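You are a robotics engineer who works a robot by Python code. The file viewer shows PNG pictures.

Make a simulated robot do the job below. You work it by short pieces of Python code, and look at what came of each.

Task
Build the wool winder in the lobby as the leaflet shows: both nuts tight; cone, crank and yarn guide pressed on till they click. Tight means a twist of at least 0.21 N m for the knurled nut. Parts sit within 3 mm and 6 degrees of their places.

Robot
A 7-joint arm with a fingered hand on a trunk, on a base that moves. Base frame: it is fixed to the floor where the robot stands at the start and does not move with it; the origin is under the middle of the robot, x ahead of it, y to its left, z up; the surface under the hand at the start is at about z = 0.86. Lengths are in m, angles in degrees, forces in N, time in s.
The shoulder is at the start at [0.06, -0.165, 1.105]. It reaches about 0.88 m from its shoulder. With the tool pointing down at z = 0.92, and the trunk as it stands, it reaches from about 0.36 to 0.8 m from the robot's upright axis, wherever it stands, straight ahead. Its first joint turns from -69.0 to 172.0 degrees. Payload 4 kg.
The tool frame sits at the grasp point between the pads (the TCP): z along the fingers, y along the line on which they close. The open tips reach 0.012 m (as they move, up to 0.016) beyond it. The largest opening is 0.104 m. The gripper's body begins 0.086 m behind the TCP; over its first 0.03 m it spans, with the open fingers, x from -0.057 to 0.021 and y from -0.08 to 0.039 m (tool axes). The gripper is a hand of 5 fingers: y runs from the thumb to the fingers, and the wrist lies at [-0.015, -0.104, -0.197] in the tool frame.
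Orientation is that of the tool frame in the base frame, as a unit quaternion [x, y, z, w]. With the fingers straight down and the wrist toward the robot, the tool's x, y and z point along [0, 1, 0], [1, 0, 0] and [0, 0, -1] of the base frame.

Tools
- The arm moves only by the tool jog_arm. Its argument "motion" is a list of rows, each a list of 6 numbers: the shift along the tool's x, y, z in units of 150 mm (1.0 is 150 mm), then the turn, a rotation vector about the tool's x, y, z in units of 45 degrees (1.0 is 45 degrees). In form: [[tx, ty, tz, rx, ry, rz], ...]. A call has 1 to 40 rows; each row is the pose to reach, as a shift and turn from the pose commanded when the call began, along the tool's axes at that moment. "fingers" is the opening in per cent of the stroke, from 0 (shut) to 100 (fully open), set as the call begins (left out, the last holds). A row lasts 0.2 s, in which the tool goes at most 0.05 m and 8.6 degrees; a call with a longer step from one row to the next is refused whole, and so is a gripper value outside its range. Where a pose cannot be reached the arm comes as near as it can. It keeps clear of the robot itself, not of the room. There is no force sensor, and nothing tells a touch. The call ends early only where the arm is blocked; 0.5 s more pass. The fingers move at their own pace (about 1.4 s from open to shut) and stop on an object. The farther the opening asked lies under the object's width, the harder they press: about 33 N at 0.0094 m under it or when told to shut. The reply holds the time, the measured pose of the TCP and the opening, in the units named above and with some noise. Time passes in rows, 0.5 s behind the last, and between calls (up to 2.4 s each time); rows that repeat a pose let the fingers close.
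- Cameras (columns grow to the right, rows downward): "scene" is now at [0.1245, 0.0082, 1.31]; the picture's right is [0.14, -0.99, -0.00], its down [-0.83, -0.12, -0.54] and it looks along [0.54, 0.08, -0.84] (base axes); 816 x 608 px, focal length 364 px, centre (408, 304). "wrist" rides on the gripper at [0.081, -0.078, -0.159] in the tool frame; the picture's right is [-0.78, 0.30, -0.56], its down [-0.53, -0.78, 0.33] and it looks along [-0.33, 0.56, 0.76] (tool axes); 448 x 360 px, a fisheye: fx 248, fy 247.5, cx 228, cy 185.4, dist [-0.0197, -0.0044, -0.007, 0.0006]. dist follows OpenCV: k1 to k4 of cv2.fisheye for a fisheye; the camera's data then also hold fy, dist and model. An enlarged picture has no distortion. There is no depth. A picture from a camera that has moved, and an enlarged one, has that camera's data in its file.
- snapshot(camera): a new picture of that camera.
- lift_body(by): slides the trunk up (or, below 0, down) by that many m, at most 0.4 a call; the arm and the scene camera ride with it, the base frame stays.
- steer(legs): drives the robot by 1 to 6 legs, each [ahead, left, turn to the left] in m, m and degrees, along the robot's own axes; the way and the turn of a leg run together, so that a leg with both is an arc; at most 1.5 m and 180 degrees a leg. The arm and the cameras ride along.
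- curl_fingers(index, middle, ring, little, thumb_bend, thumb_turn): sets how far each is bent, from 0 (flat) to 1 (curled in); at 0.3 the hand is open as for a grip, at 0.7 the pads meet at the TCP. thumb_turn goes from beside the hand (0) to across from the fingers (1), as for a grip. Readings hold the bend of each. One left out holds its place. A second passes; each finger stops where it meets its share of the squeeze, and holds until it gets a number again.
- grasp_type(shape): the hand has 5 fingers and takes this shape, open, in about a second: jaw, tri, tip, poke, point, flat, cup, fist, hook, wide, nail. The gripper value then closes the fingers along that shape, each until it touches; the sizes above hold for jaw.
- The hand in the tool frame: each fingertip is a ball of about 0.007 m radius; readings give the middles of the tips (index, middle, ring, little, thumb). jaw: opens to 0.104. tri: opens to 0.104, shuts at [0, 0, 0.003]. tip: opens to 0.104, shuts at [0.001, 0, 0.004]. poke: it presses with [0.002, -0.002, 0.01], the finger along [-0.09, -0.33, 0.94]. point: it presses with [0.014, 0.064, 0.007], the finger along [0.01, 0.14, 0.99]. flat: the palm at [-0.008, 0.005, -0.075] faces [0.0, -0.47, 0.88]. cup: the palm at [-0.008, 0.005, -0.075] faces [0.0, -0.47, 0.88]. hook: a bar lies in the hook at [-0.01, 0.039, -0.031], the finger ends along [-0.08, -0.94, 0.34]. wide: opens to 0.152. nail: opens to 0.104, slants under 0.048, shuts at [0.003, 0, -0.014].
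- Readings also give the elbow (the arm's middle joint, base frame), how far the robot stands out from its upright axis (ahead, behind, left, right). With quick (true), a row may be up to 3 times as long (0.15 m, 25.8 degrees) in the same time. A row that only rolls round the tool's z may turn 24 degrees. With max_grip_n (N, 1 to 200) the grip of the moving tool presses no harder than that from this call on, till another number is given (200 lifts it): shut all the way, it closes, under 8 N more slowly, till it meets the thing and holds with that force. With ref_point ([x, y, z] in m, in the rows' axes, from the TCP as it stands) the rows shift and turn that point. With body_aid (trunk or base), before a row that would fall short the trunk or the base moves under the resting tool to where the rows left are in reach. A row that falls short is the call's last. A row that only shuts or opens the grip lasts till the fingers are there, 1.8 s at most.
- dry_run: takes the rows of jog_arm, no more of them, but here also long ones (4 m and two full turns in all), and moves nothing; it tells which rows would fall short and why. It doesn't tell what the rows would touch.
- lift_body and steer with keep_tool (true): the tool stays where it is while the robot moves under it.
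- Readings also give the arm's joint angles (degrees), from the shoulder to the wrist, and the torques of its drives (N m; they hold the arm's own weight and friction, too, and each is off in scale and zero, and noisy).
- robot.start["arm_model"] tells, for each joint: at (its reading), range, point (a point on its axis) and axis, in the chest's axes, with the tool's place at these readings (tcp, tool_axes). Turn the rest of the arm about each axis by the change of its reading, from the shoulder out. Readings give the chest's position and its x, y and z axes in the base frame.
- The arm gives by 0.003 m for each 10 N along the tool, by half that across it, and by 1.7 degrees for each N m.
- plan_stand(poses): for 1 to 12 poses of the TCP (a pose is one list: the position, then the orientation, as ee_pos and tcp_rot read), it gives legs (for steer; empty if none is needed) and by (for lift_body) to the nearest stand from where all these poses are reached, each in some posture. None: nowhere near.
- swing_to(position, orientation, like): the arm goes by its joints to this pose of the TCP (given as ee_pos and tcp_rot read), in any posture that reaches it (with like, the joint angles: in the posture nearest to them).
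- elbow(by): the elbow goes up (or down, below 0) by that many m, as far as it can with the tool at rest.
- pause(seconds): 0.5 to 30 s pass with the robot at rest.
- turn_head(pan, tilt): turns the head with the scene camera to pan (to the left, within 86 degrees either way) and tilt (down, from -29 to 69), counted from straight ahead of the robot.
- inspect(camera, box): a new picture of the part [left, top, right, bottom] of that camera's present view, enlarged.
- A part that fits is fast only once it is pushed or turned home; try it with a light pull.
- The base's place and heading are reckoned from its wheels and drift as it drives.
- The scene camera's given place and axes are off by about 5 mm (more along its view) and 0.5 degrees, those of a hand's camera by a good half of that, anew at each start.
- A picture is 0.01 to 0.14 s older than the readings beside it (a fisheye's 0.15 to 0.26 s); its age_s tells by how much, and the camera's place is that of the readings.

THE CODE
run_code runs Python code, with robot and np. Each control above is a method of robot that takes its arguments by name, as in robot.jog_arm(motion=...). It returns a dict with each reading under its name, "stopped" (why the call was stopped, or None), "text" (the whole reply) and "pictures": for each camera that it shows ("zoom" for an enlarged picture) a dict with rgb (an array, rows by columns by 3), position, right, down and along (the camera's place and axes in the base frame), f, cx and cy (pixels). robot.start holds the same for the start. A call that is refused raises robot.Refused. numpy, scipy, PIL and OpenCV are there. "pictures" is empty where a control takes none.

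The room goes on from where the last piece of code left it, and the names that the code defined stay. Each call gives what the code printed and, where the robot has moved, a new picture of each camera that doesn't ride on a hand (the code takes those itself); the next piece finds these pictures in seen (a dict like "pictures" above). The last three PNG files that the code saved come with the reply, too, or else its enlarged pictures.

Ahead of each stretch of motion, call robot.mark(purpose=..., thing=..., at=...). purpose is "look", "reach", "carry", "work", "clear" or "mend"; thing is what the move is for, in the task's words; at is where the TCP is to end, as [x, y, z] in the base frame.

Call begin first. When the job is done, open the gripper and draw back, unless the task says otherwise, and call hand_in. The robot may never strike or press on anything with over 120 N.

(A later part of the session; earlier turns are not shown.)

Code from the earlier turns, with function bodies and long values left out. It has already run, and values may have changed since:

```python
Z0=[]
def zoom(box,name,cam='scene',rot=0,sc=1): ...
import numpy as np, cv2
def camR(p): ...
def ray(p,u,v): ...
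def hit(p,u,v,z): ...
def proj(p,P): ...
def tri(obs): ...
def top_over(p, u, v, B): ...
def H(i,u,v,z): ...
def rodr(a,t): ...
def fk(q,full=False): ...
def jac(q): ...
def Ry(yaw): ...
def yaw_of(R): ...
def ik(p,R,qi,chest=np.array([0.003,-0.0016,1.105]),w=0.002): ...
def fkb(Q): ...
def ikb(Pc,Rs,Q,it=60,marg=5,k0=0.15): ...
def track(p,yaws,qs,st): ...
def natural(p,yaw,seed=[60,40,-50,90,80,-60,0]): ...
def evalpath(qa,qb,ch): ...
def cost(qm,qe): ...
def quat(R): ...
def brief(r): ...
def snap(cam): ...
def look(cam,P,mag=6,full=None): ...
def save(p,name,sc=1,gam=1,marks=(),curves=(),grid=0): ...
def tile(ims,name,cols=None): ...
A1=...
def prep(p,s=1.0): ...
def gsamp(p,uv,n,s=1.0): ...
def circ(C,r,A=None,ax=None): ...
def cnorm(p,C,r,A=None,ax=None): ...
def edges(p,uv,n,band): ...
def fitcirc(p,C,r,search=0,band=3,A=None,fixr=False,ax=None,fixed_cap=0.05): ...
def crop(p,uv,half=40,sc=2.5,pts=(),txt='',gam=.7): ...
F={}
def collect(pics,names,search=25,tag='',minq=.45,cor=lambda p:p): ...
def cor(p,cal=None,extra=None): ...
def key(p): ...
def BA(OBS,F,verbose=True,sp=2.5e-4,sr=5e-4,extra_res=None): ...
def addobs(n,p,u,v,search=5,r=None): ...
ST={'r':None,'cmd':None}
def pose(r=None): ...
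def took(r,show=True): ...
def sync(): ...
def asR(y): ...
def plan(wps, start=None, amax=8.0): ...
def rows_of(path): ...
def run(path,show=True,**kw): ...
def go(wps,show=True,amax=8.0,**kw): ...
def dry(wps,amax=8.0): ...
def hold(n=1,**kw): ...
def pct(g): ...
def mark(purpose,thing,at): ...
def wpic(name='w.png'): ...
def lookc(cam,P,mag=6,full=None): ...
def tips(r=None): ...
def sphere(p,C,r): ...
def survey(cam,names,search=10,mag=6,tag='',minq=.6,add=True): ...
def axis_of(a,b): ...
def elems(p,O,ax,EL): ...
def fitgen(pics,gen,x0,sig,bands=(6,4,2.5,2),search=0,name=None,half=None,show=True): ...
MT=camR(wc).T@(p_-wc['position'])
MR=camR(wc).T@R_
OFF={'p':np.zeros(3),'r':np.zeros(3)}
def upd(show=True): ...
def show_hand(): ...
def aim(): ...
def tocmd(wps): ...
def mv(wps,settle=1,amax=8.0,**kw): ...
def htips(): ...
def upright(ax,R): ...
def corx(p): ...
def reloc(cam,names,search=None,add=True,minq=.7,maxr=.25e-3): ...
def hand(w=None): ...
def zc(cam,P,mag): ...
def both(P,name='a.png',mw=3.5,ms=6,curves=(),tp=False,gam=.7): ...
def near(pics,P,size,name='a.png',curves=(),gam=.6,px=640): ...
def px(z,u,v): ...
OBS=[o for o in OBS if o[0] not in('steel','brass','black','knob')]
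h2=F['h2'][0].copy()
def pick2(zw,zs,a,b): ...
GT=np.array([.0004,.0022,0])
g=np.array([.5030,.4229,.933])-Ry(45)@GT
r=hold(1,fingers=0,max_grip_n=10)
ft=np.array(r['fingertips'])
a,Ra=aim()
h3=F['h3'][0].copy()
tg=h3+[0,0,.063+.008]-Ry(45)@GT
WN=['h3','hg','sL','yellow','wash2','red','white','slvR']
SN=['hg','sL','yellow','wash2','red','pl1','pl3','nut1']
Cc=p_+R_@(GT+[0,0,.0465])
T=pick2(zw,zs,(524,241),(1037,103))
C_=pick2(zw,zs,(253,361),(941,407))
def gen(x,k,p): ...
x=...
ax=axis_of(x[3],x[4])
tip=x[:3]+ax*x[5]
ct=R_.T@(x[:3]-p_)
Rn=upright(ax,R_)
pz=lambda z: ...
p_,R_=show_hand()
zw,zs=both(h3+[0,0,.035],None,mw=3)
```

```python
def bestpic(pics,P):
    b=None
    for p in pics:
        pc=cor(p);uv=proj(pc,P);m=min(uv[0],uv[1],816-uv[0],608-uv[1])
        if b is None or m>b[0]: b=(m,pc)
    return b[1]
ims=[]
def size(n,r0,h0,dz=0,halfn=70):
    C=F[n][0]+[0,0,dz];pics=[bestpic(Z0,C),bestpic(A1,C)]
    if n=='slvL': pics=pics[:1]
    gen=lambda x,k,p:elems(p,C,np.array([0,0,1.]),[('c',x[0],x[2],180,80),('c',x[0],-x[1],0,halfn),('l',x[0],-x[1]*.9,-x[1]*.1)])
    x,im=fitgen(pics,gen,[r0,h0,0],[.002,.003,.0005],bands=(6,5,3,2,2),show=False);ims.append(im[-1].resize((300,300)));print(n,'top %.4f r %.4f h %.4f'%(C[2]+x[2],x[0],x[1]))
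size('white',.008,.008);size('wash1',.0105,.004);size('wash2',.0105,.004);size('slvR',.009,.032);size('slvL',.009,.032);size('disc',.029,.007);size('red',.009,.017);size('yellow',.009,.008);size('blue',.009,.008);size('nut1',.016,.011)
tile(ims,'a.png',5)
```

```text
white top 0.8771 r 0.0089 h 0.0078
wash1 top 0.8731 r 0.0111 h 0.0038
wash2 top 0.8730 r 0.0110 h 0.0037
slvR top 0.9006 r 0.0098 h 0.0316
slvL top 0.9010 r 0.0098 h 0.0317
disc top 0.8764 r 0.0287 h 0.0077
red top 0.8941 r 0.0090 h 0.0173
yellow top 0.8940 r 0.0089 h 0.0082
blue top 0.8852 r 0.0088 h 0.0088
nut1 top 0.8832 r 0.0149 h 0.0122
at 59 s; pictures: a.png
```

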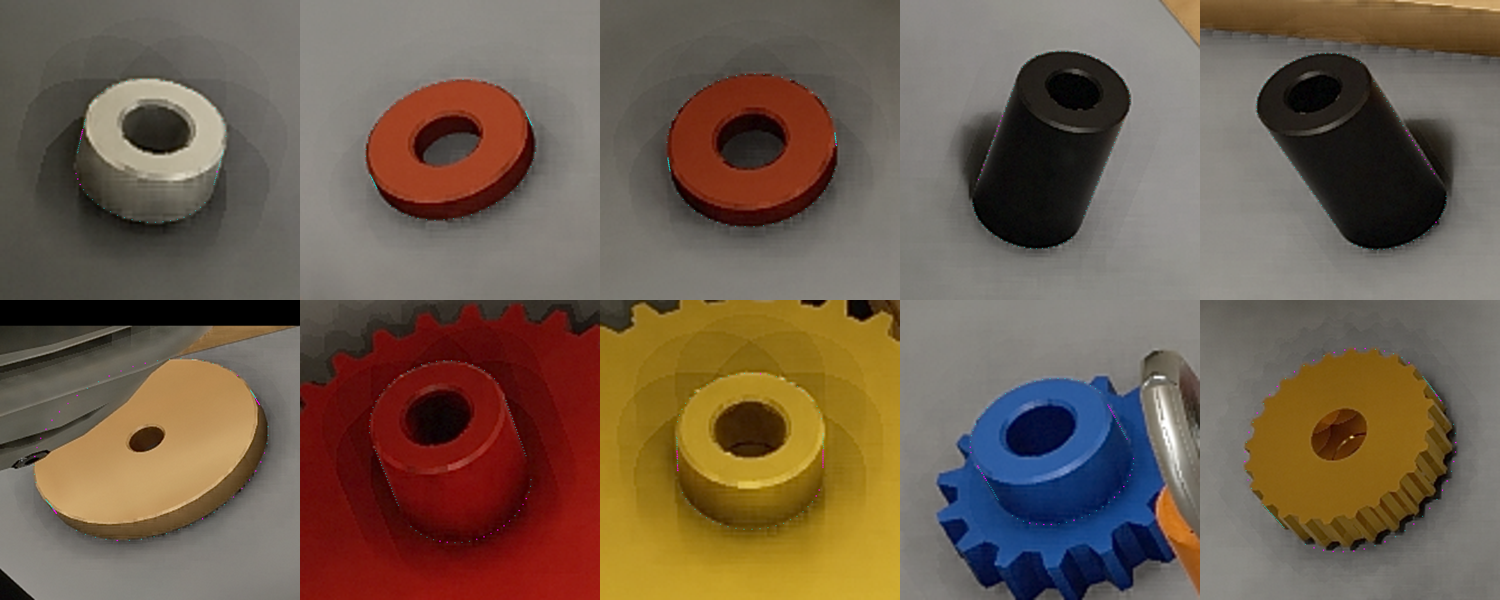

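```python
a,Ra=aim()
mark('work','brass axle',a+[0,0,-.002])
mv([(a+[0,0,-.002],Ra,.002)],settle=0,show=False)
mark('clear','brass axle',a+[0,0,.04])
hold(1,fingers=pct(.031),show=False)
ZM=.8687
Pw=F['white'][0].copy();GW=np.array([.0003,.001,0])
g=np.array([*Pw[:2],ZM+.011])-Ry(45)@GW
mark('reach','white spacer',g)
mv([(a+[0,0,.055],Ra,.03,.02),([g[0]-.01,g[1],.975],45,.045,.04),(g+[0,0,.03],45,.03),(g+[0,0,.022],45,.008)],settle=2)
tile(reloc('wrist',['white','slvR','pl1','pl2','pl3','pl4','hg','yellow'])+reloc('scene',SN,add=False),'c.png',8)
upd();print(ST['r']['fingertips'])
zw,zs=both(Pw+[0,0,.01],tp=True,mw=3,curves=[circ(Pw,.009)])
z2=zc('scene',h2+[0,0,.03],6)
save(z2,'b.png',1.3,.7,curves=[circ(F[n][0]+[0,0,.004],.009) for n in('h1','h2','h3')]+[circ(F[n][0]+[0,0,h],.003) for n,h in(('h1',.058),('h2',.0413),('h3',.072))])
```

```text
t 64.0 pos [0.5144, -0.1396, 0.8994] yaw 45.2 tilt 0.26 gap 0.032 stop None 
   q [83.6, 75.6, -97.9, 88.7, 114.5, -46.0, -44.8] elbow [0.1431, -0.2741, 1.1751] chest [-0.0183, 0.2114, 1.1923]
wrist reloc [-1.2 -1.1  1.1 -0.8  0.8 -0.4] {'slvR': 0.04, 'pl1': 0.18, 'pl2': 0.01, 'pl3': 0.07, 'yellow': 0.1}
scene reloc [ 0.1  0.  -0.   0.   0.   0.1] {'hg': 0.01, 'sL': 0.01, 'yellow': 0.01, 'wash2': 0.04, 'red': 0.05, 'pl1': 0.05, 'pl3': 0.02, 'nut1': 0.02}
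hand [ 0.5138 -0.1395  0.9015] yaw 45.01 down [ 0.36 -0.08] off [-1.4 -1.1  0.9] [-0.02 -0.36  0.12]
[[0.0004, 0.0228, 0.0038], [-0.0094, -0.0044, -0.0482], [-0.0253, -0.0062, -0.0557], [-0.0374, -0.0076, -0.0619], [0.0005, -0.0235, 0.0036]]
at 64 s; pictures: scene, c.png, a.png, b.png
```

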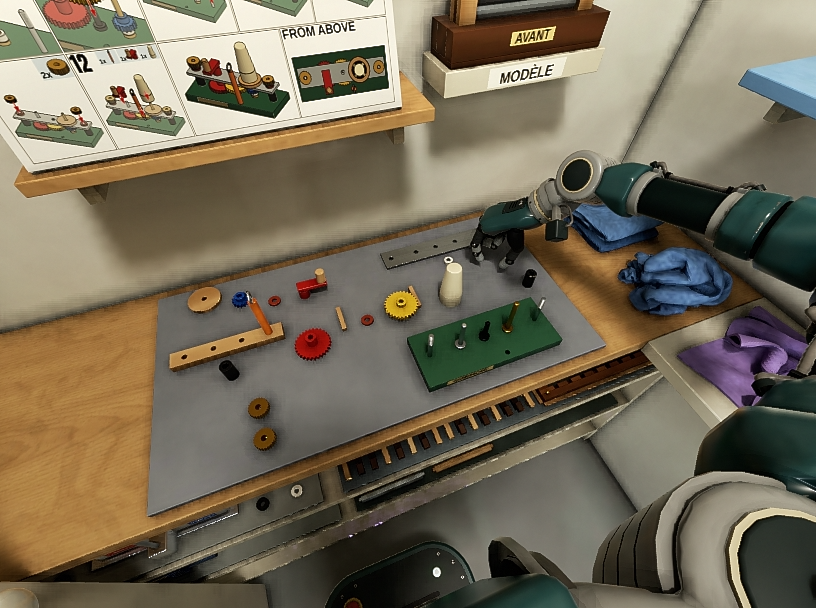

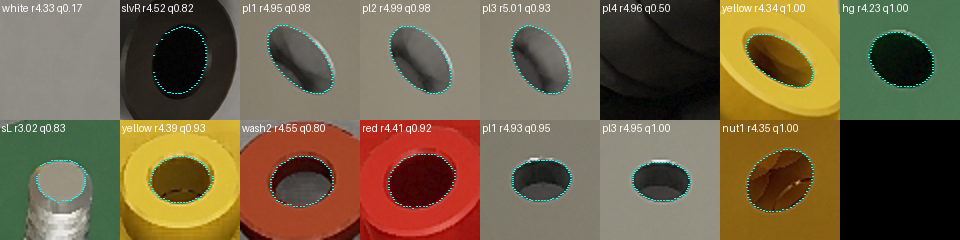

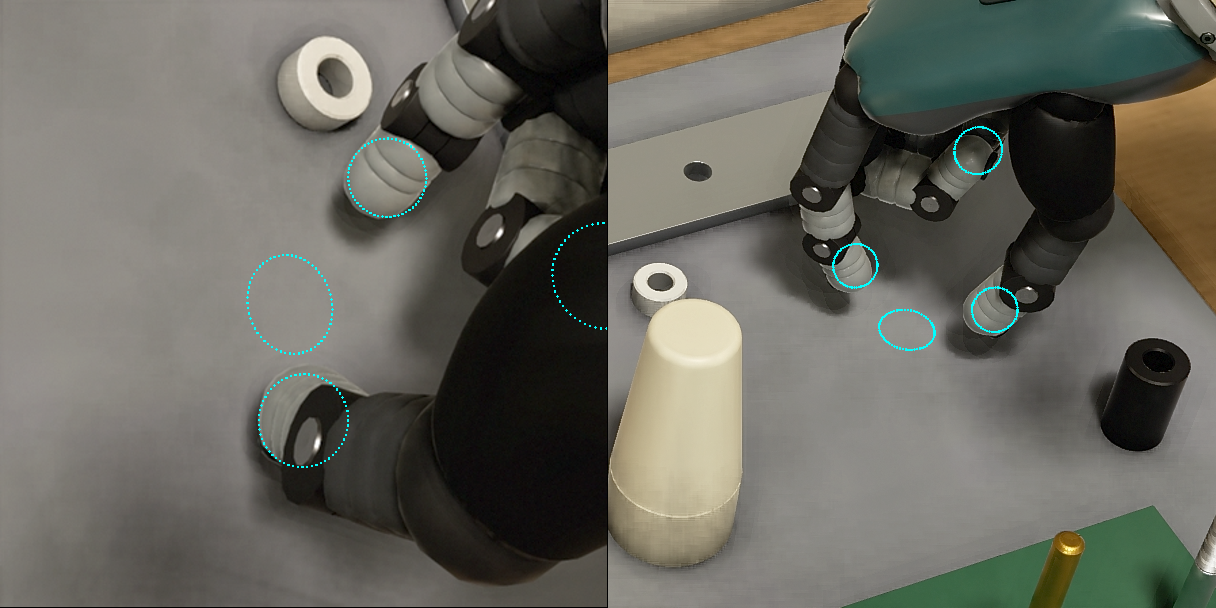

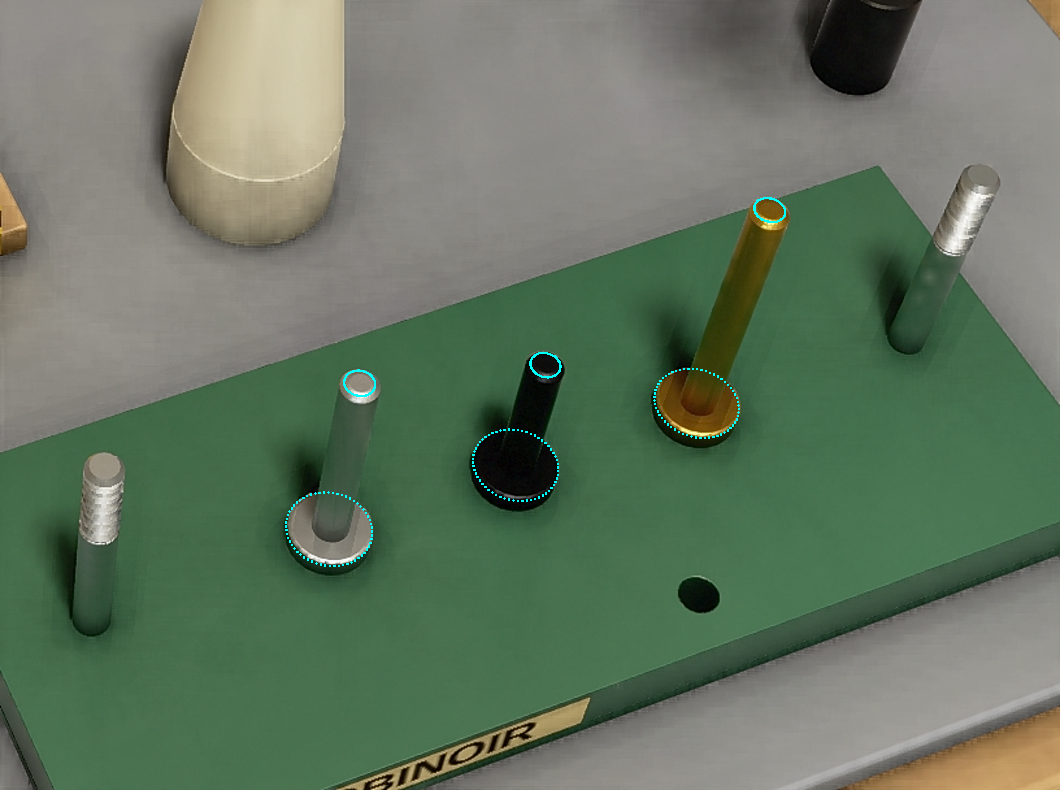

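```python
OBS=[o for o in OBS if o[0]!='white']
def locate(n,cams=('wrist','scene'),guess=None,search=8,r=None,setF=True):
    C=np.array(F[n][0] if guess is None else guess);r=r or F[n][1];ob=[];ims=[]
    for c in cams:
        z=zc(c,C,6);f=fitcirc(z,C,r,search);ob.append((z,*f['uv']));hf=int(max(30,.9*np.ptp(f['E'],axis=0).max()))
        ims.append(crop(z,f['uv'],hf,80/hf,f['E'],'%s r%.2f q%.2f'%(n,f['r']*1e3,f['q'])));print(' ',n,c,f['C'],'r %.2f q %.2f'%(f['r']*1e3,f['q']))
    if len(ob)>1: X,e=tri(ob);print(' ',n,X,(e*1e3).round(2))
    else: X=f['C']
    if setF: F[n][0]=X
    return X,ims
G_=hit(zw,334/1.357,77/1.357,.877);print(G_)
X,ims=locate('white',guess=G_)
ims+=reloc('scene',['disc','blue','wash1','wash2','red','yellow','slvL','slvR','nut1','nut2','pl1','pl2','pl3','hg','sL'],add=False)
tile(ims,'a.png',9);print(F['pl3'][0])
save(zc('scene',[.53,-.06,.88],5),'b.png',1.3,.7);
```

```text
[ 0.5425 -0.0982  0.877 ]
  white wrist [ 0.5428 -0.0984  0.877 ] r 4.35 q 1.00
  white scene [ 0.5448 -0.1028  0.877 ] r 4.34 q 0.22
  white [ 0.5391 -0.0995  0.8827] [0.66 0.66]
scene reloc [ 0.1  0.  -0.   0.1 -0.1  0.1] {'disc': 0.02, 'blue': 0.02, 'wash1': 0.07, 'wash2': 0.04, 'red': 0.06, 'yellow': 0.01, 'slvL': 0.08, 'slvR': 0.05, 'nut1': 0.01, 'nut2': 0.01, 'pl1': 0.04, 'pl2': 0.02, 'pl3': 0.02, 'hg': 0.02, 'sL': 0.0}
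[ 0.6096 -0.0621  0.8745]
at 64 s; pictures: a.png, b.png
```

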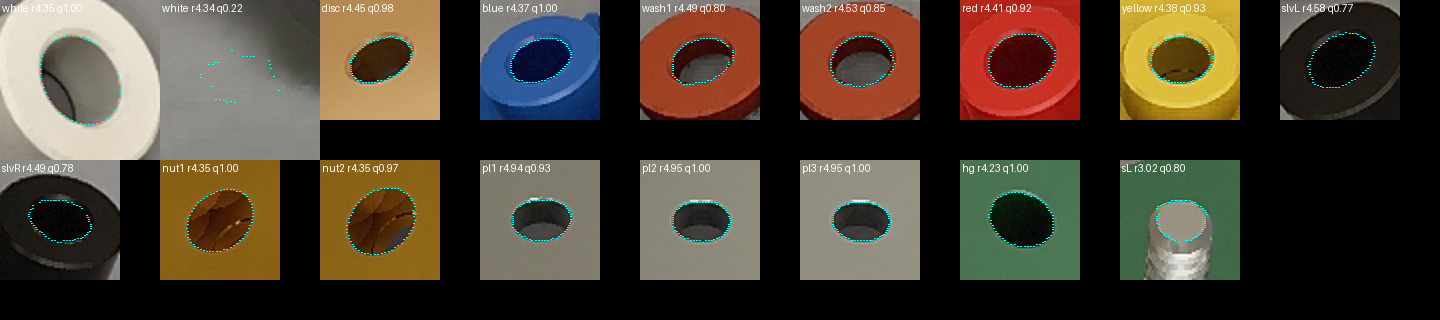

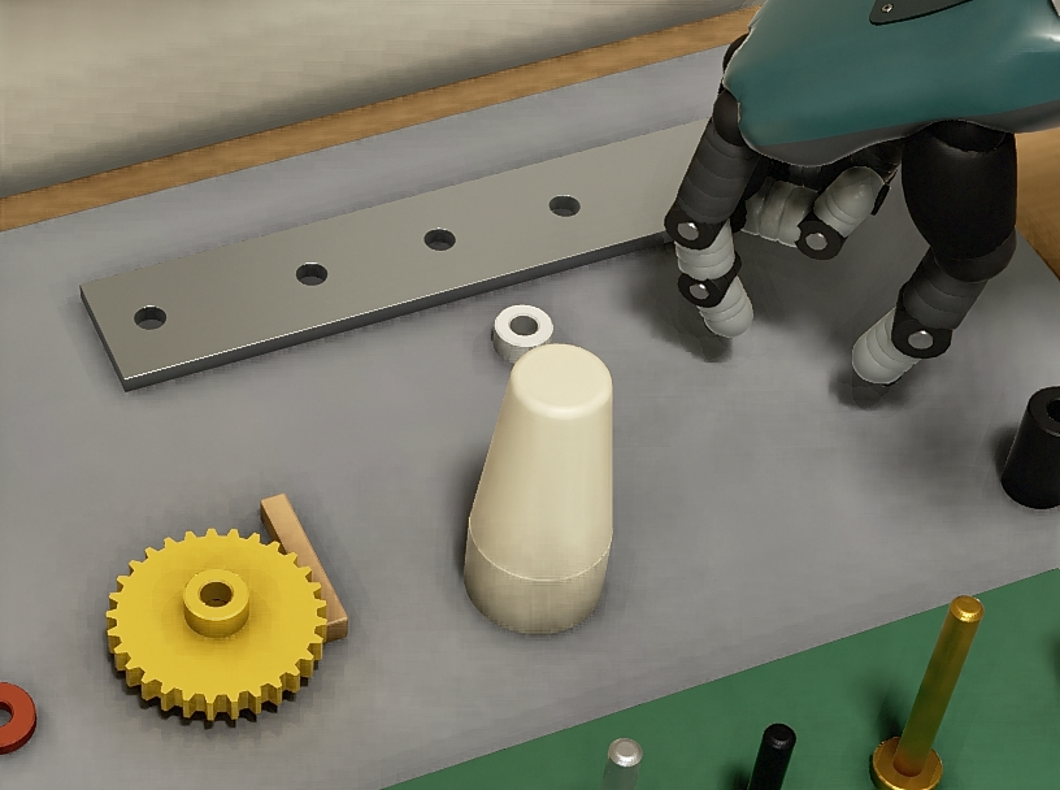

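```python
print(hit(zc('scene',[.53,-.06,.88],5),524/1.3,325/1.3,.877))
took(robot.pause(seconds=1.0))
reloc('wrist',['slvR','pl1','pl2','pl3','pl4','yellow'],add=False);reloc('scene',SN,add=False)
zs=zc('scene',[.53,-.06,.88],5);save(zs,'b.png',1.3,.7);wpic();
```

```text
[ 0.5634 -0.0708  0.877 ]
t 65.3 pos [0.5145, -0.1396, 0.8996] yaw 45.2 tilt 0.26 gap 0.032 stop None 
   q [83.6, 75.6, -97.9, 88.8, 114.4, -46.0, -44.8] elbow [0.1431, -0.2741, 1.1751] chest [-0.0182, 0.2114, 1.1923]
wrist reloc [-1.2 -1.1  1.  -1.1  0.9 -0.6] {'slvR': 0.03, 'pl1': 0.17, 'pl2': 0.02, 'pl3': 0.09, 'yellow': 0.08}
scene reloc [ 0.1  0.  -0.  -0.  -0.   0.1] {'hg': 0.01, 'sL': 0.0, 'yellow': 0.01, 'wash2': 0.06, 'red': 0.07, 'pl1': 0.04, 'pl3': 0.02, 'nut1': 0.02}
at 65 s; pictures: scene, b.png, w.png
```

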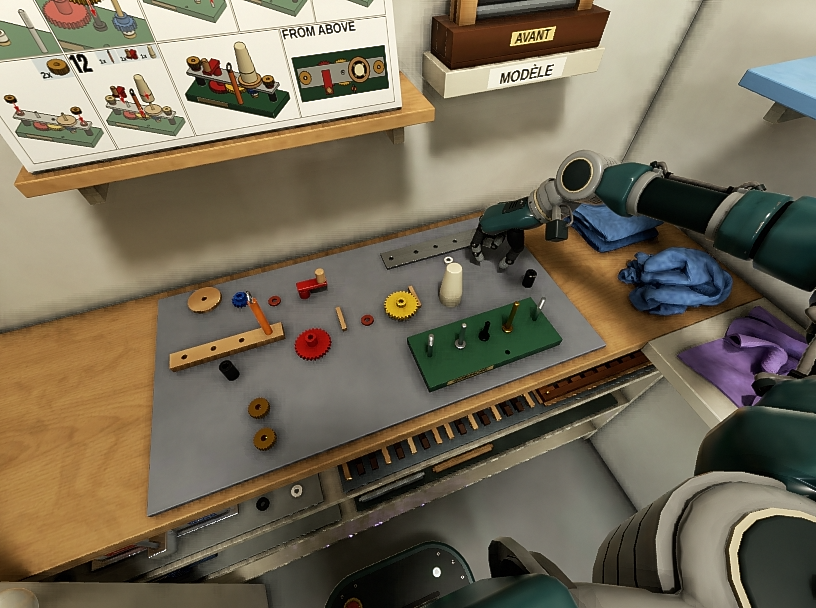

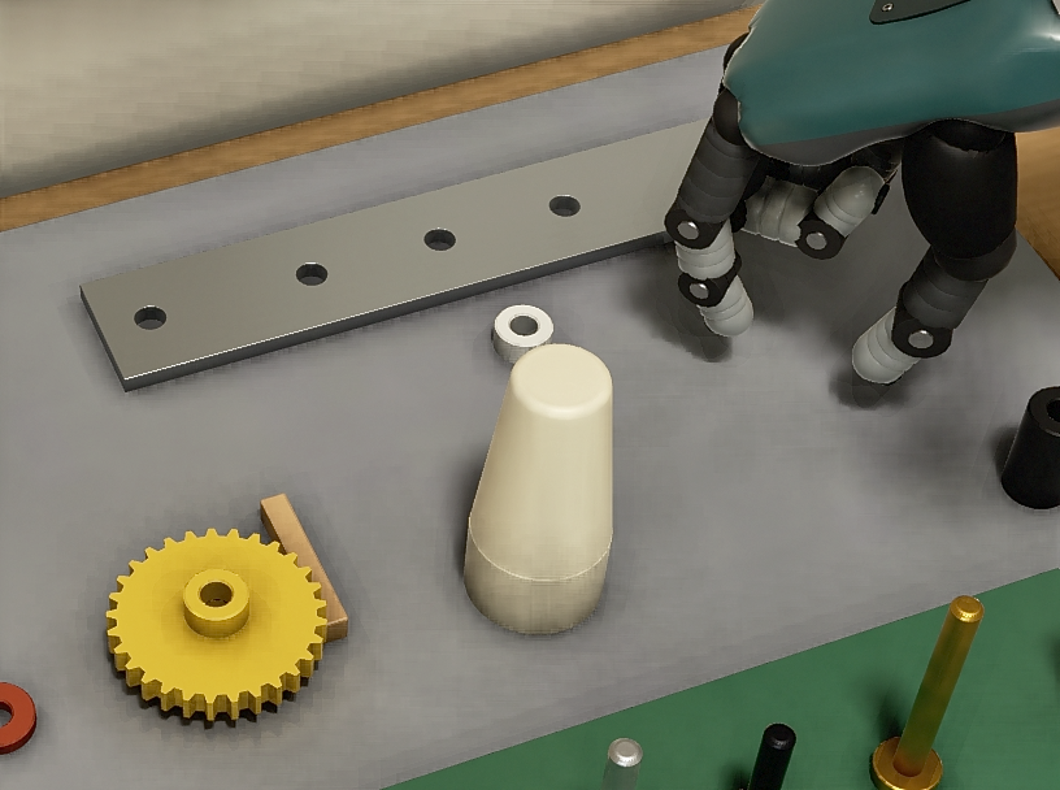

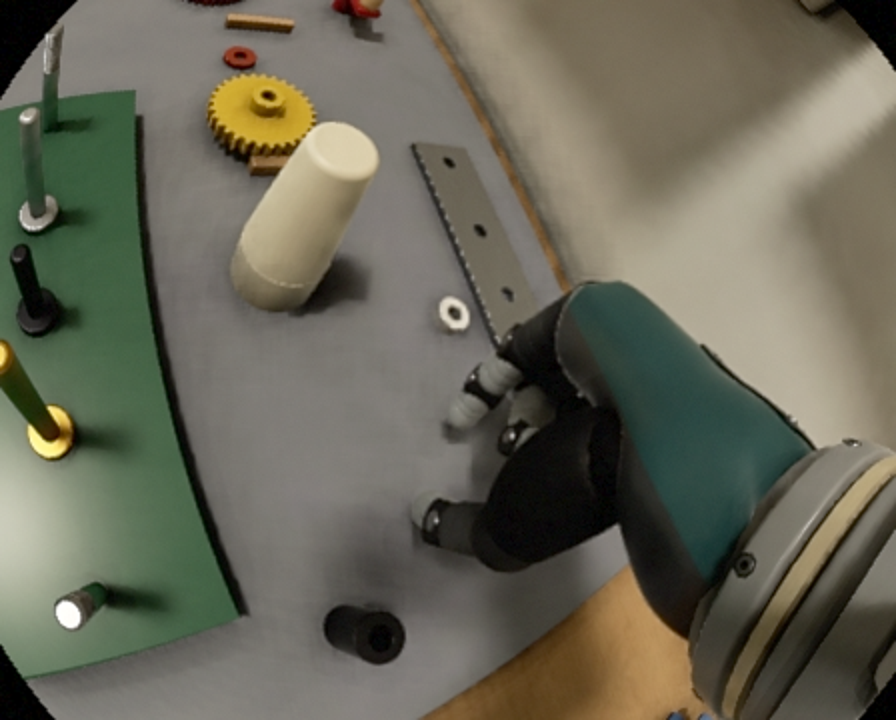

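```python
X,ims=locate('white',guess=[.5634,-.0708,.877]);upd()
Pw=X;YW=60
g=np.array([*Pw[:2],ZM+.011])-Ry(YW)@GW
mark('reach','white spacer',g)
mv([(g+[0,0,.022],YW,.025,.008),(g+[0,0,.016],YW,.006)],settle=2)
reloc('wrist',['white','slvR','pl1','pl2','pl3','hg','yellow'],add=False);reloc('scene',SN,add=False)
upd()
zw,zs=both(Pw+[0,0,.01],tp=True,mw=3,curves=[circ(Pw,.009)])
```

```text
white wrist [ 0.563  -0.0708  0.877 ] r 4.34 q 1.00
  white scene [ 0.5629 -0.0707  0.877 ] r 4.34 q 1.00
  white [ 0.563  -0.0708  0.877 ] [0.02 0.02]
hand [ 0.5138 -0.1395  0.9018] yaw 45.01 down [ 0.37 -0.1 ] off [-1.4 -1.2  1.2] [-0.04 -0.37  0.11]
t 66.7 pos [0.5638, -0.0717, 0.8936] yaw 59.7 tilt 0.51 gap 0.032 stop None 
   q [81.2, 61.3, -94.0, 77.7, 119.4, -53.3, -56.3] elbow [0.2205, -0.2376, 1.1616] chest [-0.0178, 0.2109, 1.1921]
wrist reloc [ 0.4  1.1  0.3 -1.8  0.8 -1.6] {'white': 0.06, 'pl1': 0.07, 'yellow': 0.05}
scene reloc [ 0.  0. -0.  0.  0.  0.] {'hg': 0.03, 'sL': 0.03, 'yellow': 0.04, 'wash2': 0.05, 'red': 0.05, 'pl1': 0.02, 'nut1': 0.01}
hand [ 0.5642 -0.0715  0.8972] yaw 59.69 down [-0.21  0.33] off [ 0.1 -0.9  2.7] [ 0.28 -0.16 -0.2 ]
at 67 s; pictures: scene, a.png
```

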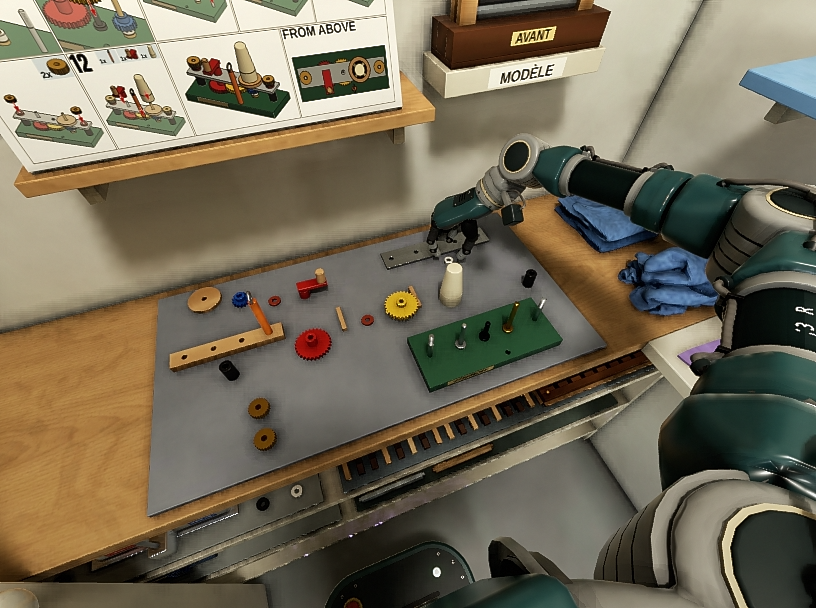

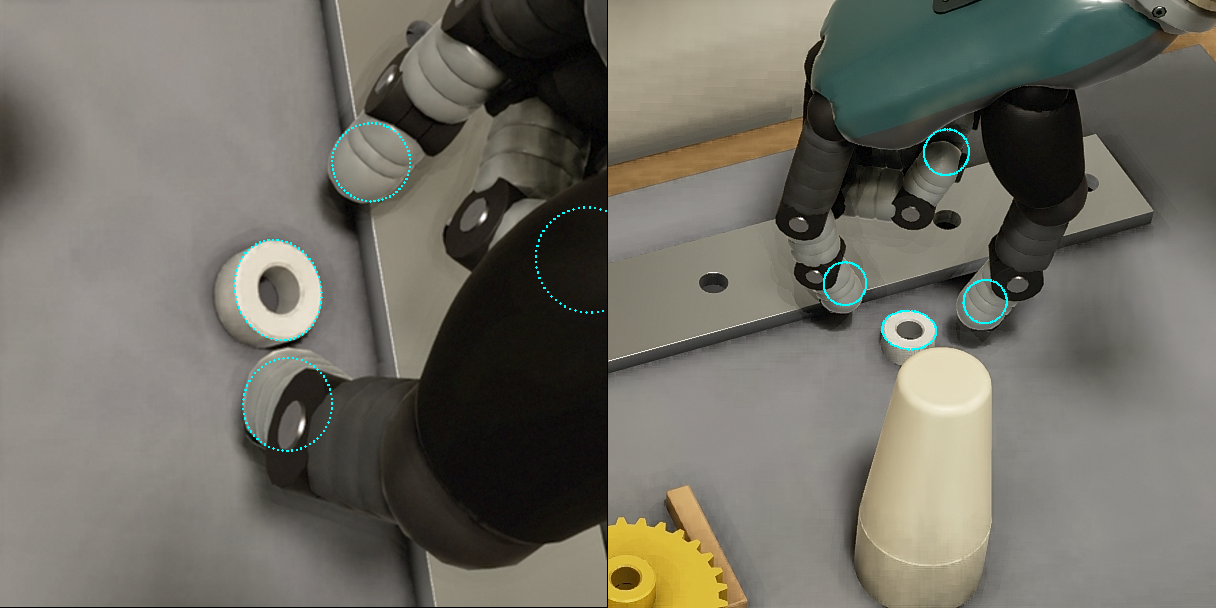

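```python
OFF['p'][2]=.0022;OFF['p'][0]=-.0002
mv([(g+[0,0,.003],YW,.008),(g,YW,.003)],settle=0,show=False)
r=hold(1,fingers=0,max_grip_n=6);print(r['fingertips'])
reloc('wrist',['white','slvR','pl1','pl2','pl3','hg','yellow'],add=False);reloc('scene',SN,add=False);show_hand()
zw,zs=both(Pw,None,mw=4);ims=near([zw,zs],Pw,.06,None,[circ(Pw,.009)])
mark('carry','white spacer',g+[0,0,.016])
r=mv([(g+[0,0,.016],YW,.008)],settle=1);print(r['fingertips'])
zw,zs=both(Pw+[0,0,.016],None,mw=4);ims+=near([zw,zs],Pw+[0,0,.016],.06,None);tile(ims,'a.png',2)
```

```text
t 68.5 pos [0.5641, -0.0701, 0.8825] yaw 60.2 tilt 0.16 gap 0.0191 stop None 
   q [79.6, 60.6, -93.6, 76.8, 119.1, -52.3, -57.7] elbow [0.2222, -0.2351, 1.1584] chest [-0.0196, 0.2138, 1.191]
[[-0.0001, 0.0193, 0.0048], [-0.0094, -0.0044, -0.0482], [-0.0253, -0.0062, -0.0557], [-0.0374, -0.0076, -0.0619], [0.0, -0.0224, 0.0036]]
wrist reloc [-0.2  0.1  1.1  0.4  3.1 -1.3] {'white': 0.06, 'pl1': 0.08, 'yellow': 0.06}
scene reloc [-0.  -0.1 -0.  -0.   0.1  0. ] {'hg': 0.03, 'sL': 0.01, 'yellow': 0.03, 'wash2': 0.12, 'red': 0.06, 'pl1': 0.03, 'nut1': 0.01}
hand [ 0.5635 -0.0706  0.8854] yaw 60.17 down [ 0.28 -0.19] vs aim [0.8 1.2 5.7] tq [8.8, 0.86, 3.39, -0.87, -0.62, 0.22, -0.18]
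t 69.6 pos [0.5633, -0.0709, 0.8924] yaw 60.2 tilt 0.34 gap 0.0107 stop None 
   q [83.1, 61.4, -96.5, 78.2, 119.9, -52.6, -56.7] elbow [0.2155, -0.2387, 1.1654] chest [-0.0184, 0.2124, 1.1886]
[[0.0011, 0.0145, 0.0053], [-0.0094, -0.003, -0.0524], [-0.0252, -0.0069, -0.0609], [-0.0355, -0.0079, -0.0671], [-0.0004, -0.0136, 0.0031]]
at 70 s; pictures: scene, a.png
```

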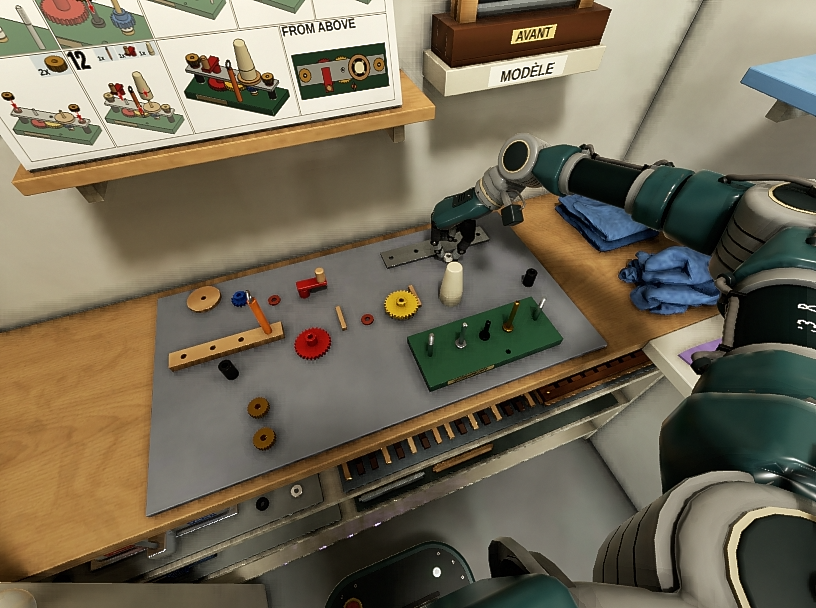

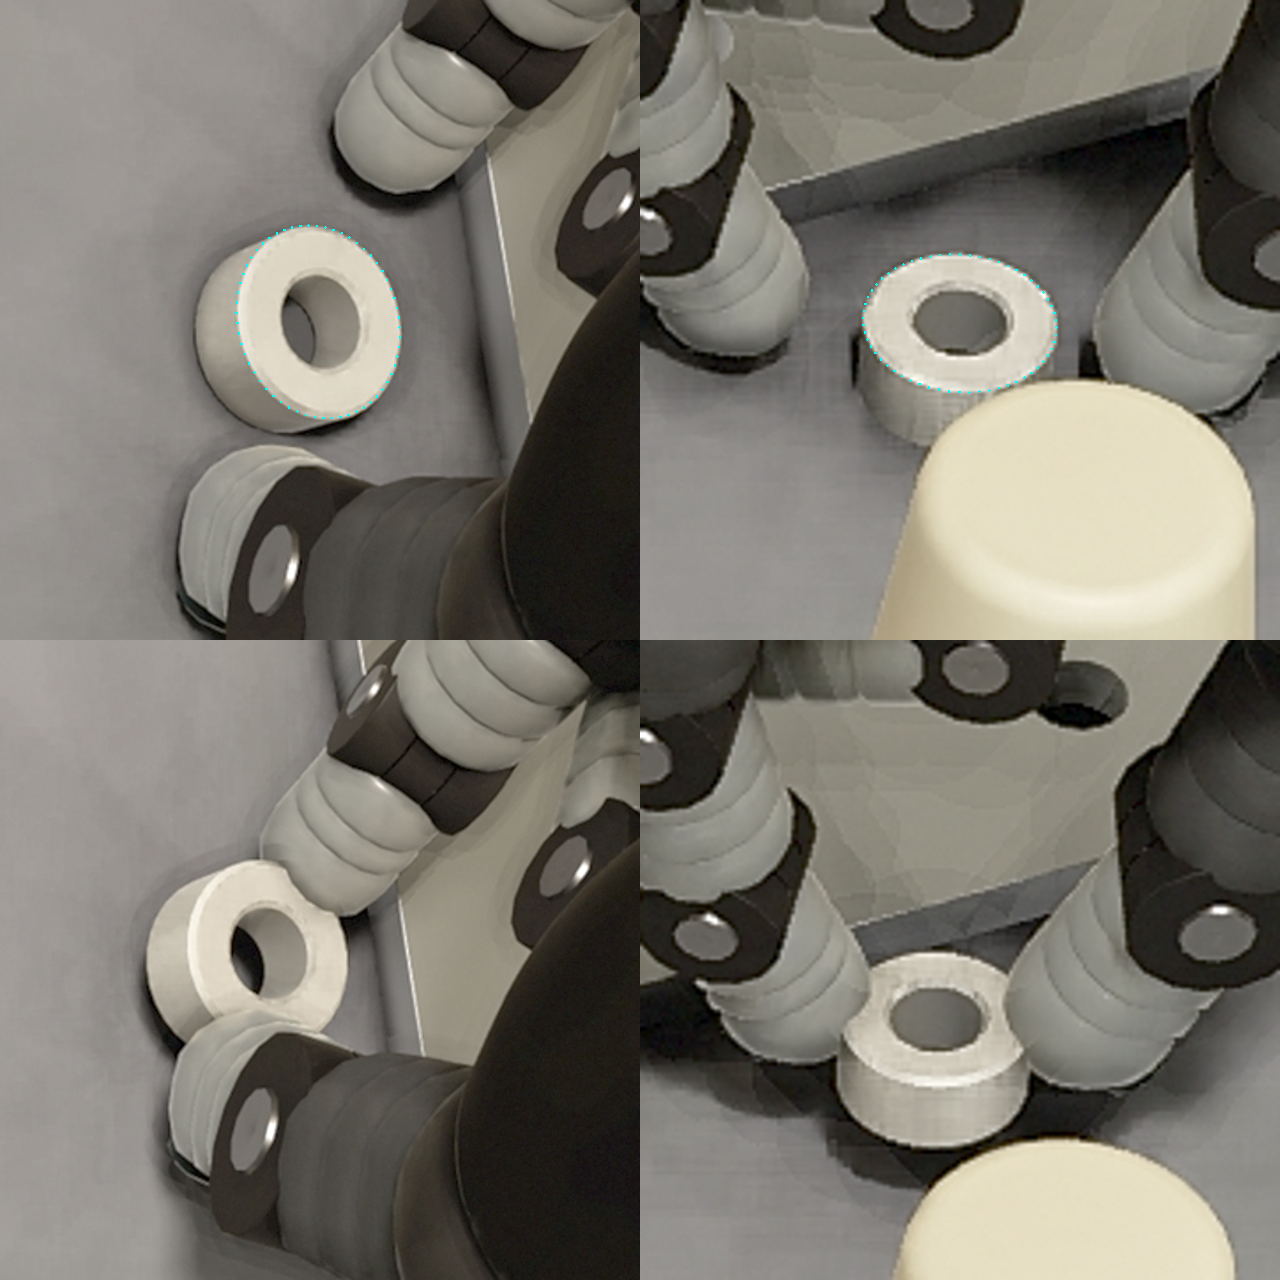

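```python
reloc('wrist',['slvR','pl1','pl2','pl3','hg','yellow','wash2','red'],add=False);reloc('scene',SN,add=False);p_,R_=show_hand()
zw,zs=both(Pw+[0,0,.008],None,mw=4)
def ringfit(pics,C,ri,ro,h,name='a.png',search=10,ax0=(0,0),outer=True,sg=.003,st=.1,bands=(4,3,2,2),halfn=60):
    def gen(x,k,p):
        EL=[('c',ri,0,0,180,1.2)]
        if outer: EL+=[('c',ro,-h,0,halfn),('c',ro,-.0002,180,50)]
        return elems(p,x[:3],axis_of(x[3],x[4]),EL)
    x,ims=fitgen(pics,gen,[*C,*ax0],[sg]*3+[st]*2,bands=bands,search=search,name=name);return x
near([zw,zs],Pw+[0,0,.016],.06,None)
x=ringfit([zw,zs],Pw+[0,0,.008],.00435,.009,.0078,search=25)
print('in hand',R_.T@(x[:3]-p_),'lean',x[3:]*57.3)
t=htips()
def gen(x,k,p):
    C=t[0]+R_@x[:3];d=C-p['position'];A=np.arange(0,360,5);uv,n=cnorm(p,C,x[3],A,d);c=proj(p,t[0]);uv0,_=cnorm(p,t[0],.007,A,d)
    an=np.degrees(np.arctan2(*(uv0-c)[:,::-1].T));m=((an>150)|(an<-170)|((an>30)&(an<95))) if k==0 else (((an>60)&(an<150))|((an>-50)&(an<0)))
    return uv[m],n[m]
zw1=zc('wrist',t[0],5)
y,_=fitgen([zw1,zs],gen,[0,.001,.003,.0072],[.003]*3+[.0003],bands=(8,6,4,3,2),name='b.png',half=90)
```

```text
wrist reloc [ 0.2 -0.1 -0.1 -0.9  1.9 -0.7] {'pl1': 0.03, 'yellow': 0.04, 'wash2': 0.03}
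scene reloc [ 0.  -0.  -0.   0.1  0.   0. ] {'hg': 0.01, 'sL': 0.02, 'yellow': 0.01, 'wash2': 0.07, 'red': 0.03, 'pl1': 0.02, 'nut1': 0.02}
hand [ 0.5625 -0.0713  0.8953] yaw 60.19 down [ 0.05 -0.31] vs aim [-0.2  0.5 -0.4] tq [14.25, 1.19, 8.17, -0.36, 0.26, 0.23, 0.05]
fit [ 0.5622 -0.0689  0.8867 -0.022  -0.008 ] sd [ 0.08  0.03  0.11  9.76 14.49] q [np.float64(0.85), np.float64(0.78)]
in hand [0.0014 0.0019 0.0087] lean [-1.2594 -0.4585]
fit [-0.0009  0.0015  0.0022  0.0073] sd [0.14 0.11 0.22 0.08] q [np.float64(0.43), np.float64(0.89)]
at 70 s; pictures: a.png, b.png
```

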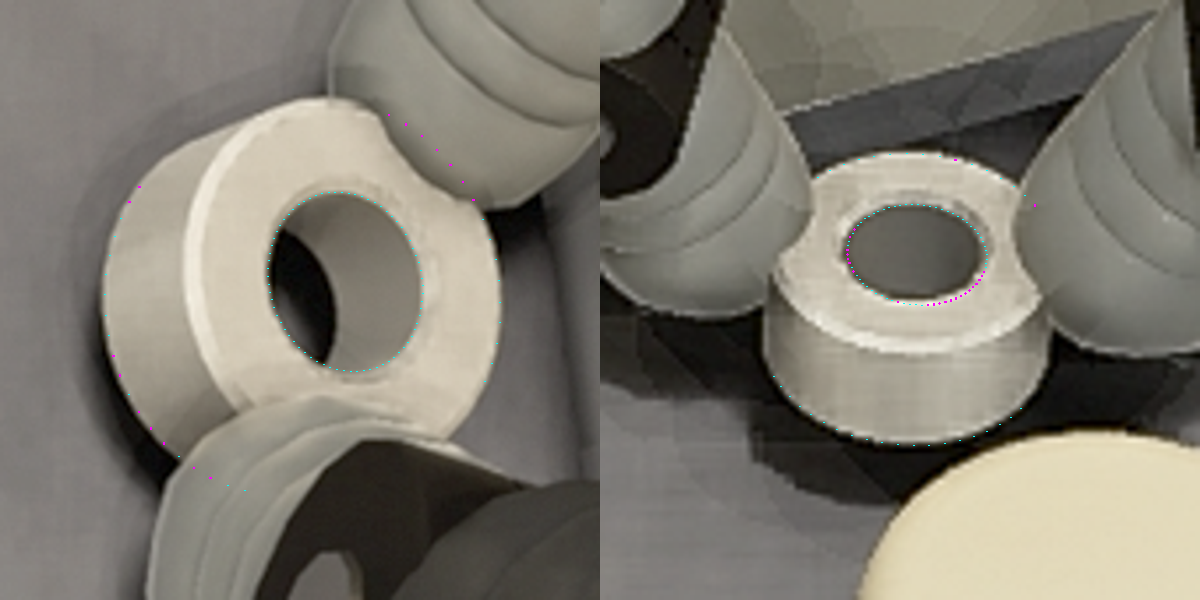

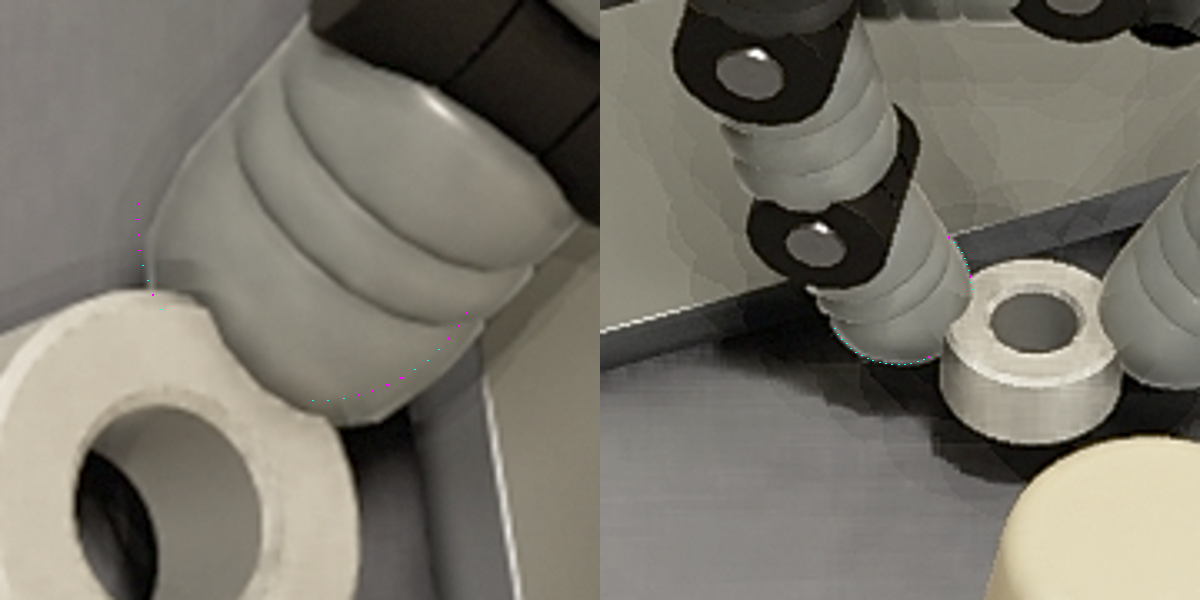

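```python
MT=MT+MR@np.array([-.0005,.0015,.0025])
p_,R_=upd();ct=R_.T@(x[:3]-p_);print(ct)
def pinfit(C,top,lo,cams=('wrist','scene'),name=None,r=.004,mw=4):
    C=np.array([C[0],C[1],top]);pics=[zc(c,C-[0,0,lo/2],mw if c=='wrist' else 6) for c in cams]
    gen=lambda x,k,p:elems(p,x[:3],axis_of(x[3],x[4]),[('l',r,-lo,-.002),('c',r-.001,0,180,70),('c',r,-.001,95,15),('c',r,-.001,-95,15)])
    return fitgen(pics,gen,[*C,0,0],[.002,.002,.001,.005,.005],bands=(4,3,2,2),name=name)
ims=[];TOP={}
sR=F['h2'][0]+(F['h3'][0]-F['h1'][0])/88*98;sR[2]=.9454;F['sR'][0]=sR;print(sR)
for n,top,lo in (('sL',.9454,.04),('h1',.9447,.04),('h2',.928,.025),('h3',.9587,.05),('sR',.9454,.04)):
    x_,im=pinfit(F[n][0],top,lo,('scene',));TOP[n]=x_[:3];ims+=[i.resize((300,300)) for i in im];print(n,((x_[:3]-[*F[n][0][:2],top])*1e3).round(2))
tile(ims,'b.png')
T3=np.array([*F['h3'][0][:2],.9587])
tg=T3+[0,0,.0083+.006]-Ry(45)@ct
mark('carry','white spacer',tg)
a,Ra=aim()
mv([(a+[-.005,-.008,.085],55,.03,.035),(tg+[0,0,.02],45,.04,.02),(tg+[0,0,.003],45,.012),(tg,45,.003)],settle=2);print(ST['r']['fingertips'])
WN=['hg','sL','yellow','wash2','red','slvR','pl1','pl2']
reloc('wrist',WN);reloc('scene',SN,add=False);p_,R_=upd()
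zw,zs=both(p_+R_@ct,None,mw=4)
x=ringfit([zw,zs],p_+R_@ct,.00435,.009,.0078,search=10);print('in hand',R_.T@(x[:3]-p_),'lean',x[3:]*57.3,'vs top',(x[:3]-T3)*1e3)
```

```text
hand [ 0.5637 -0.0702  0.8928] yaw 60.19 down [ 0.05 -0.31] off [ 0.8  0.6 -0.7] [-0.02 -0.21 -0.  ]
[0.0019 0.0004 0.0062]
[ 0.3719 -0.1471  0.9454]
fit [ 0.3681  0.0488  0.9453 -0.0005 -0.0012] sd [0.56 0.28 0.94 4.62 3.21] q [np.float64(0.84)]
sL [ 0.09 -0.05 -0.1 ]
fit [ 0.3693 -0.0056  0.9448 -0.0002 -0.0005] sd [0.55 0.39 0.92 4.36 3.58] q [np.float64(0.9)]
h1 [ 0.26 -0.38  0.05]
fit [ 0.3703 -0.0495  0.9278 -0.0015 -0.0017] sd [0.53 0.46 0.93 4.54 4.39] q [np.float64(0.86)]
h2 [ 0.43 -0.4  -0.17]
fit [ 0.3708 -0.0935  0.9584 -0.0001  0.0002] sd [0.56 0.57 0.91 3.94 4.01] q [np.float64(0.85)]
h3 [-0.   -0.26 -0.34]
fit [ 0.372  -0.1472  0.9453  0.0018  0.0014] sd [0.53 0.65 0.89 3.82 4.24] q [np.float64(0.89)]
sR [ 0.19 -0.1  -0.13]
t 72.1 pos [0.3707, -0.0971, 0.9786] yaw 45.2 tilt 0.16 gap 0.0106 stop None 
   q [90.3, 99.2, -92.3, 122.8, 104.5, -54.4, -26.7] elbow [0.0051, -0.2899, 1.1846] chest [-0.0203, 0.2112, 1.1873]
[[-0.0006, 0.0143, 0.0052], [-0.009, -0.0013, -0.059], [-0.0247, -0.0043, -0.0645], [-0.0367, -0.0058, -0.0702], [-0.0004, -0.0136, 0.0031]]
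wrist reloc [ 0.3 -0.  -0.6 -4.3  0.4 -0.6] {'hg': 0.06, 'sL': 0.09, 'yellow': 0.05, 'wash2': 0.12, 'red': 0.05, 'slvR': 0.03, 'pl1': 0.08}
scene reloc [-0.   0.   0.  -0.   0.1 -0. ] {'hg': 0.03, 'sL': 0.02, 'yellow': 0.05, 'wash2': 0.04, 'red': 0.03, 'pl1': 0.02, 'pl3': 0.02, 'nut1': 0.02}
hand [ 0.3703 -0.0964  0.979 ] yaw 45.09 down [ 0.05 -0.01] off [-0.8 -0.9 -0.8] [-0.03 -0.25  0.09]
fit [ 0.3704 -0.0945  0.9719  0.0541  0.0219] sd [ 0.09  0.03  0.12 11.97 12.35] q [np.float64(0.59), np.float64(0.26)]
in hand [0.0013 0.0014 0.0071] lean [3.098  1.2549] vs top [-0.4339 -1.2888 13.2239]
at 72 s; pictures: scene, b.png, a.png
```

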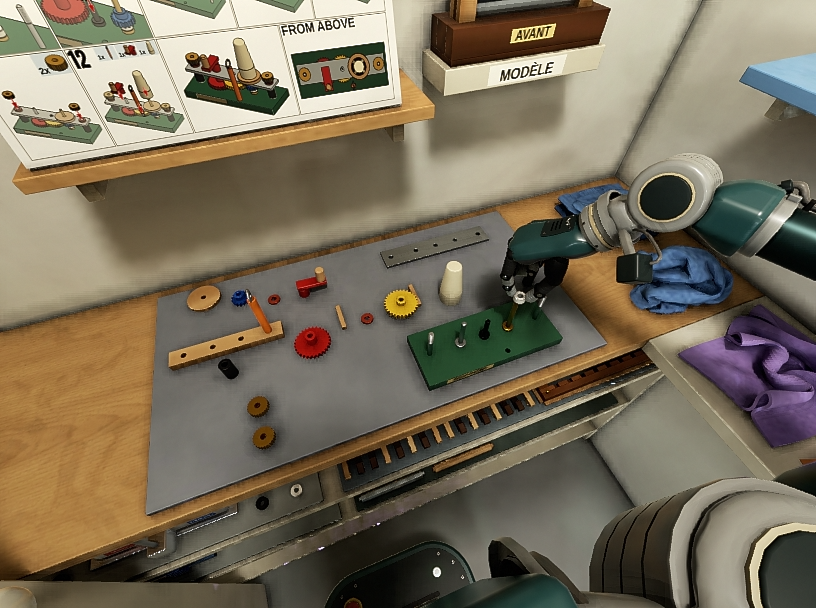

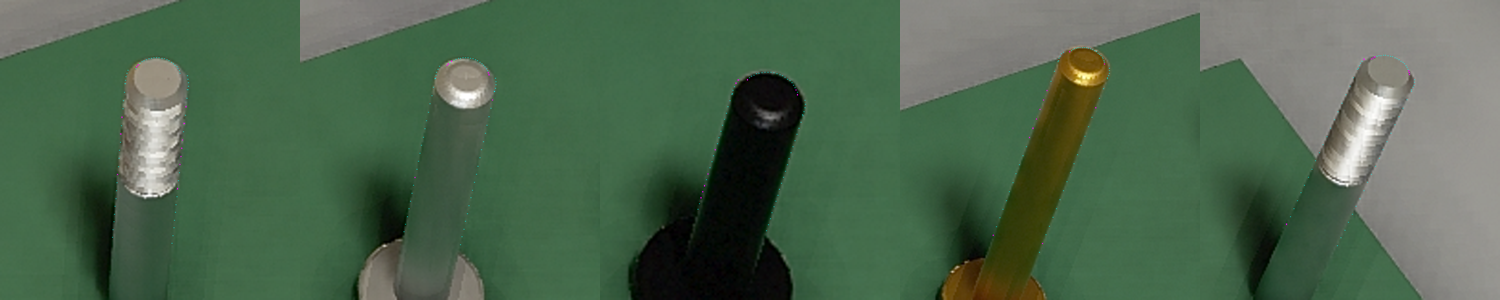

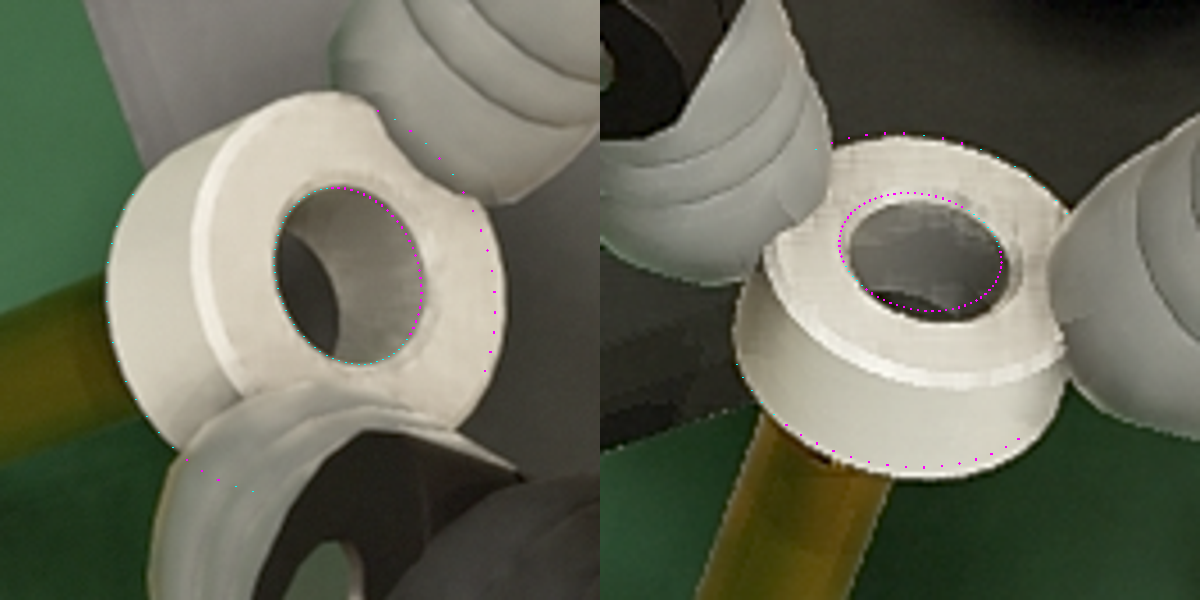

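```python
F['held']=[p_+R_@ct,.00435]
X,ims=locate('held');tile(ims,'b.png');print('in hand',R_.T@(X-p_),'vs top',(X-T3)*1e3)
x=ringfit([zw,zs],X,.00435,.009,.0078,search=0,bands=(3,3,2,2));print('in hand',R_.T@(x[:3]-p_),'lean',x[3:]*57.3,'vs top',(x[:3]-T3)*1e3)
```

```text
held wrist [ 0.3699 -0.0944  0.9728] r 4.35 q 0.98
  held scene [ 0.369  -0.0939  0.9728] r 4.32 q 0.98
  held [ 0.3698 -0.0944  0.9724] [0.36 0.36]
in hand [0.0018 0.001  0.0066] vs top [-1.0806 -1.1975 13.6834]
fit [ 0.3704 -0.0945  0.9719  0.0551  0.0244] sd [ 0.09  0.04  0.13 11.28 11.99] q [np.float64(0.62), np.float64(0.31)]
in hand [0.0013 0.0014 0.0071] lean [3.1587 1.3961] vs top [-0.4002 -1.2851 13.1621]
at 72 s; pictures: b.png, a.png
```

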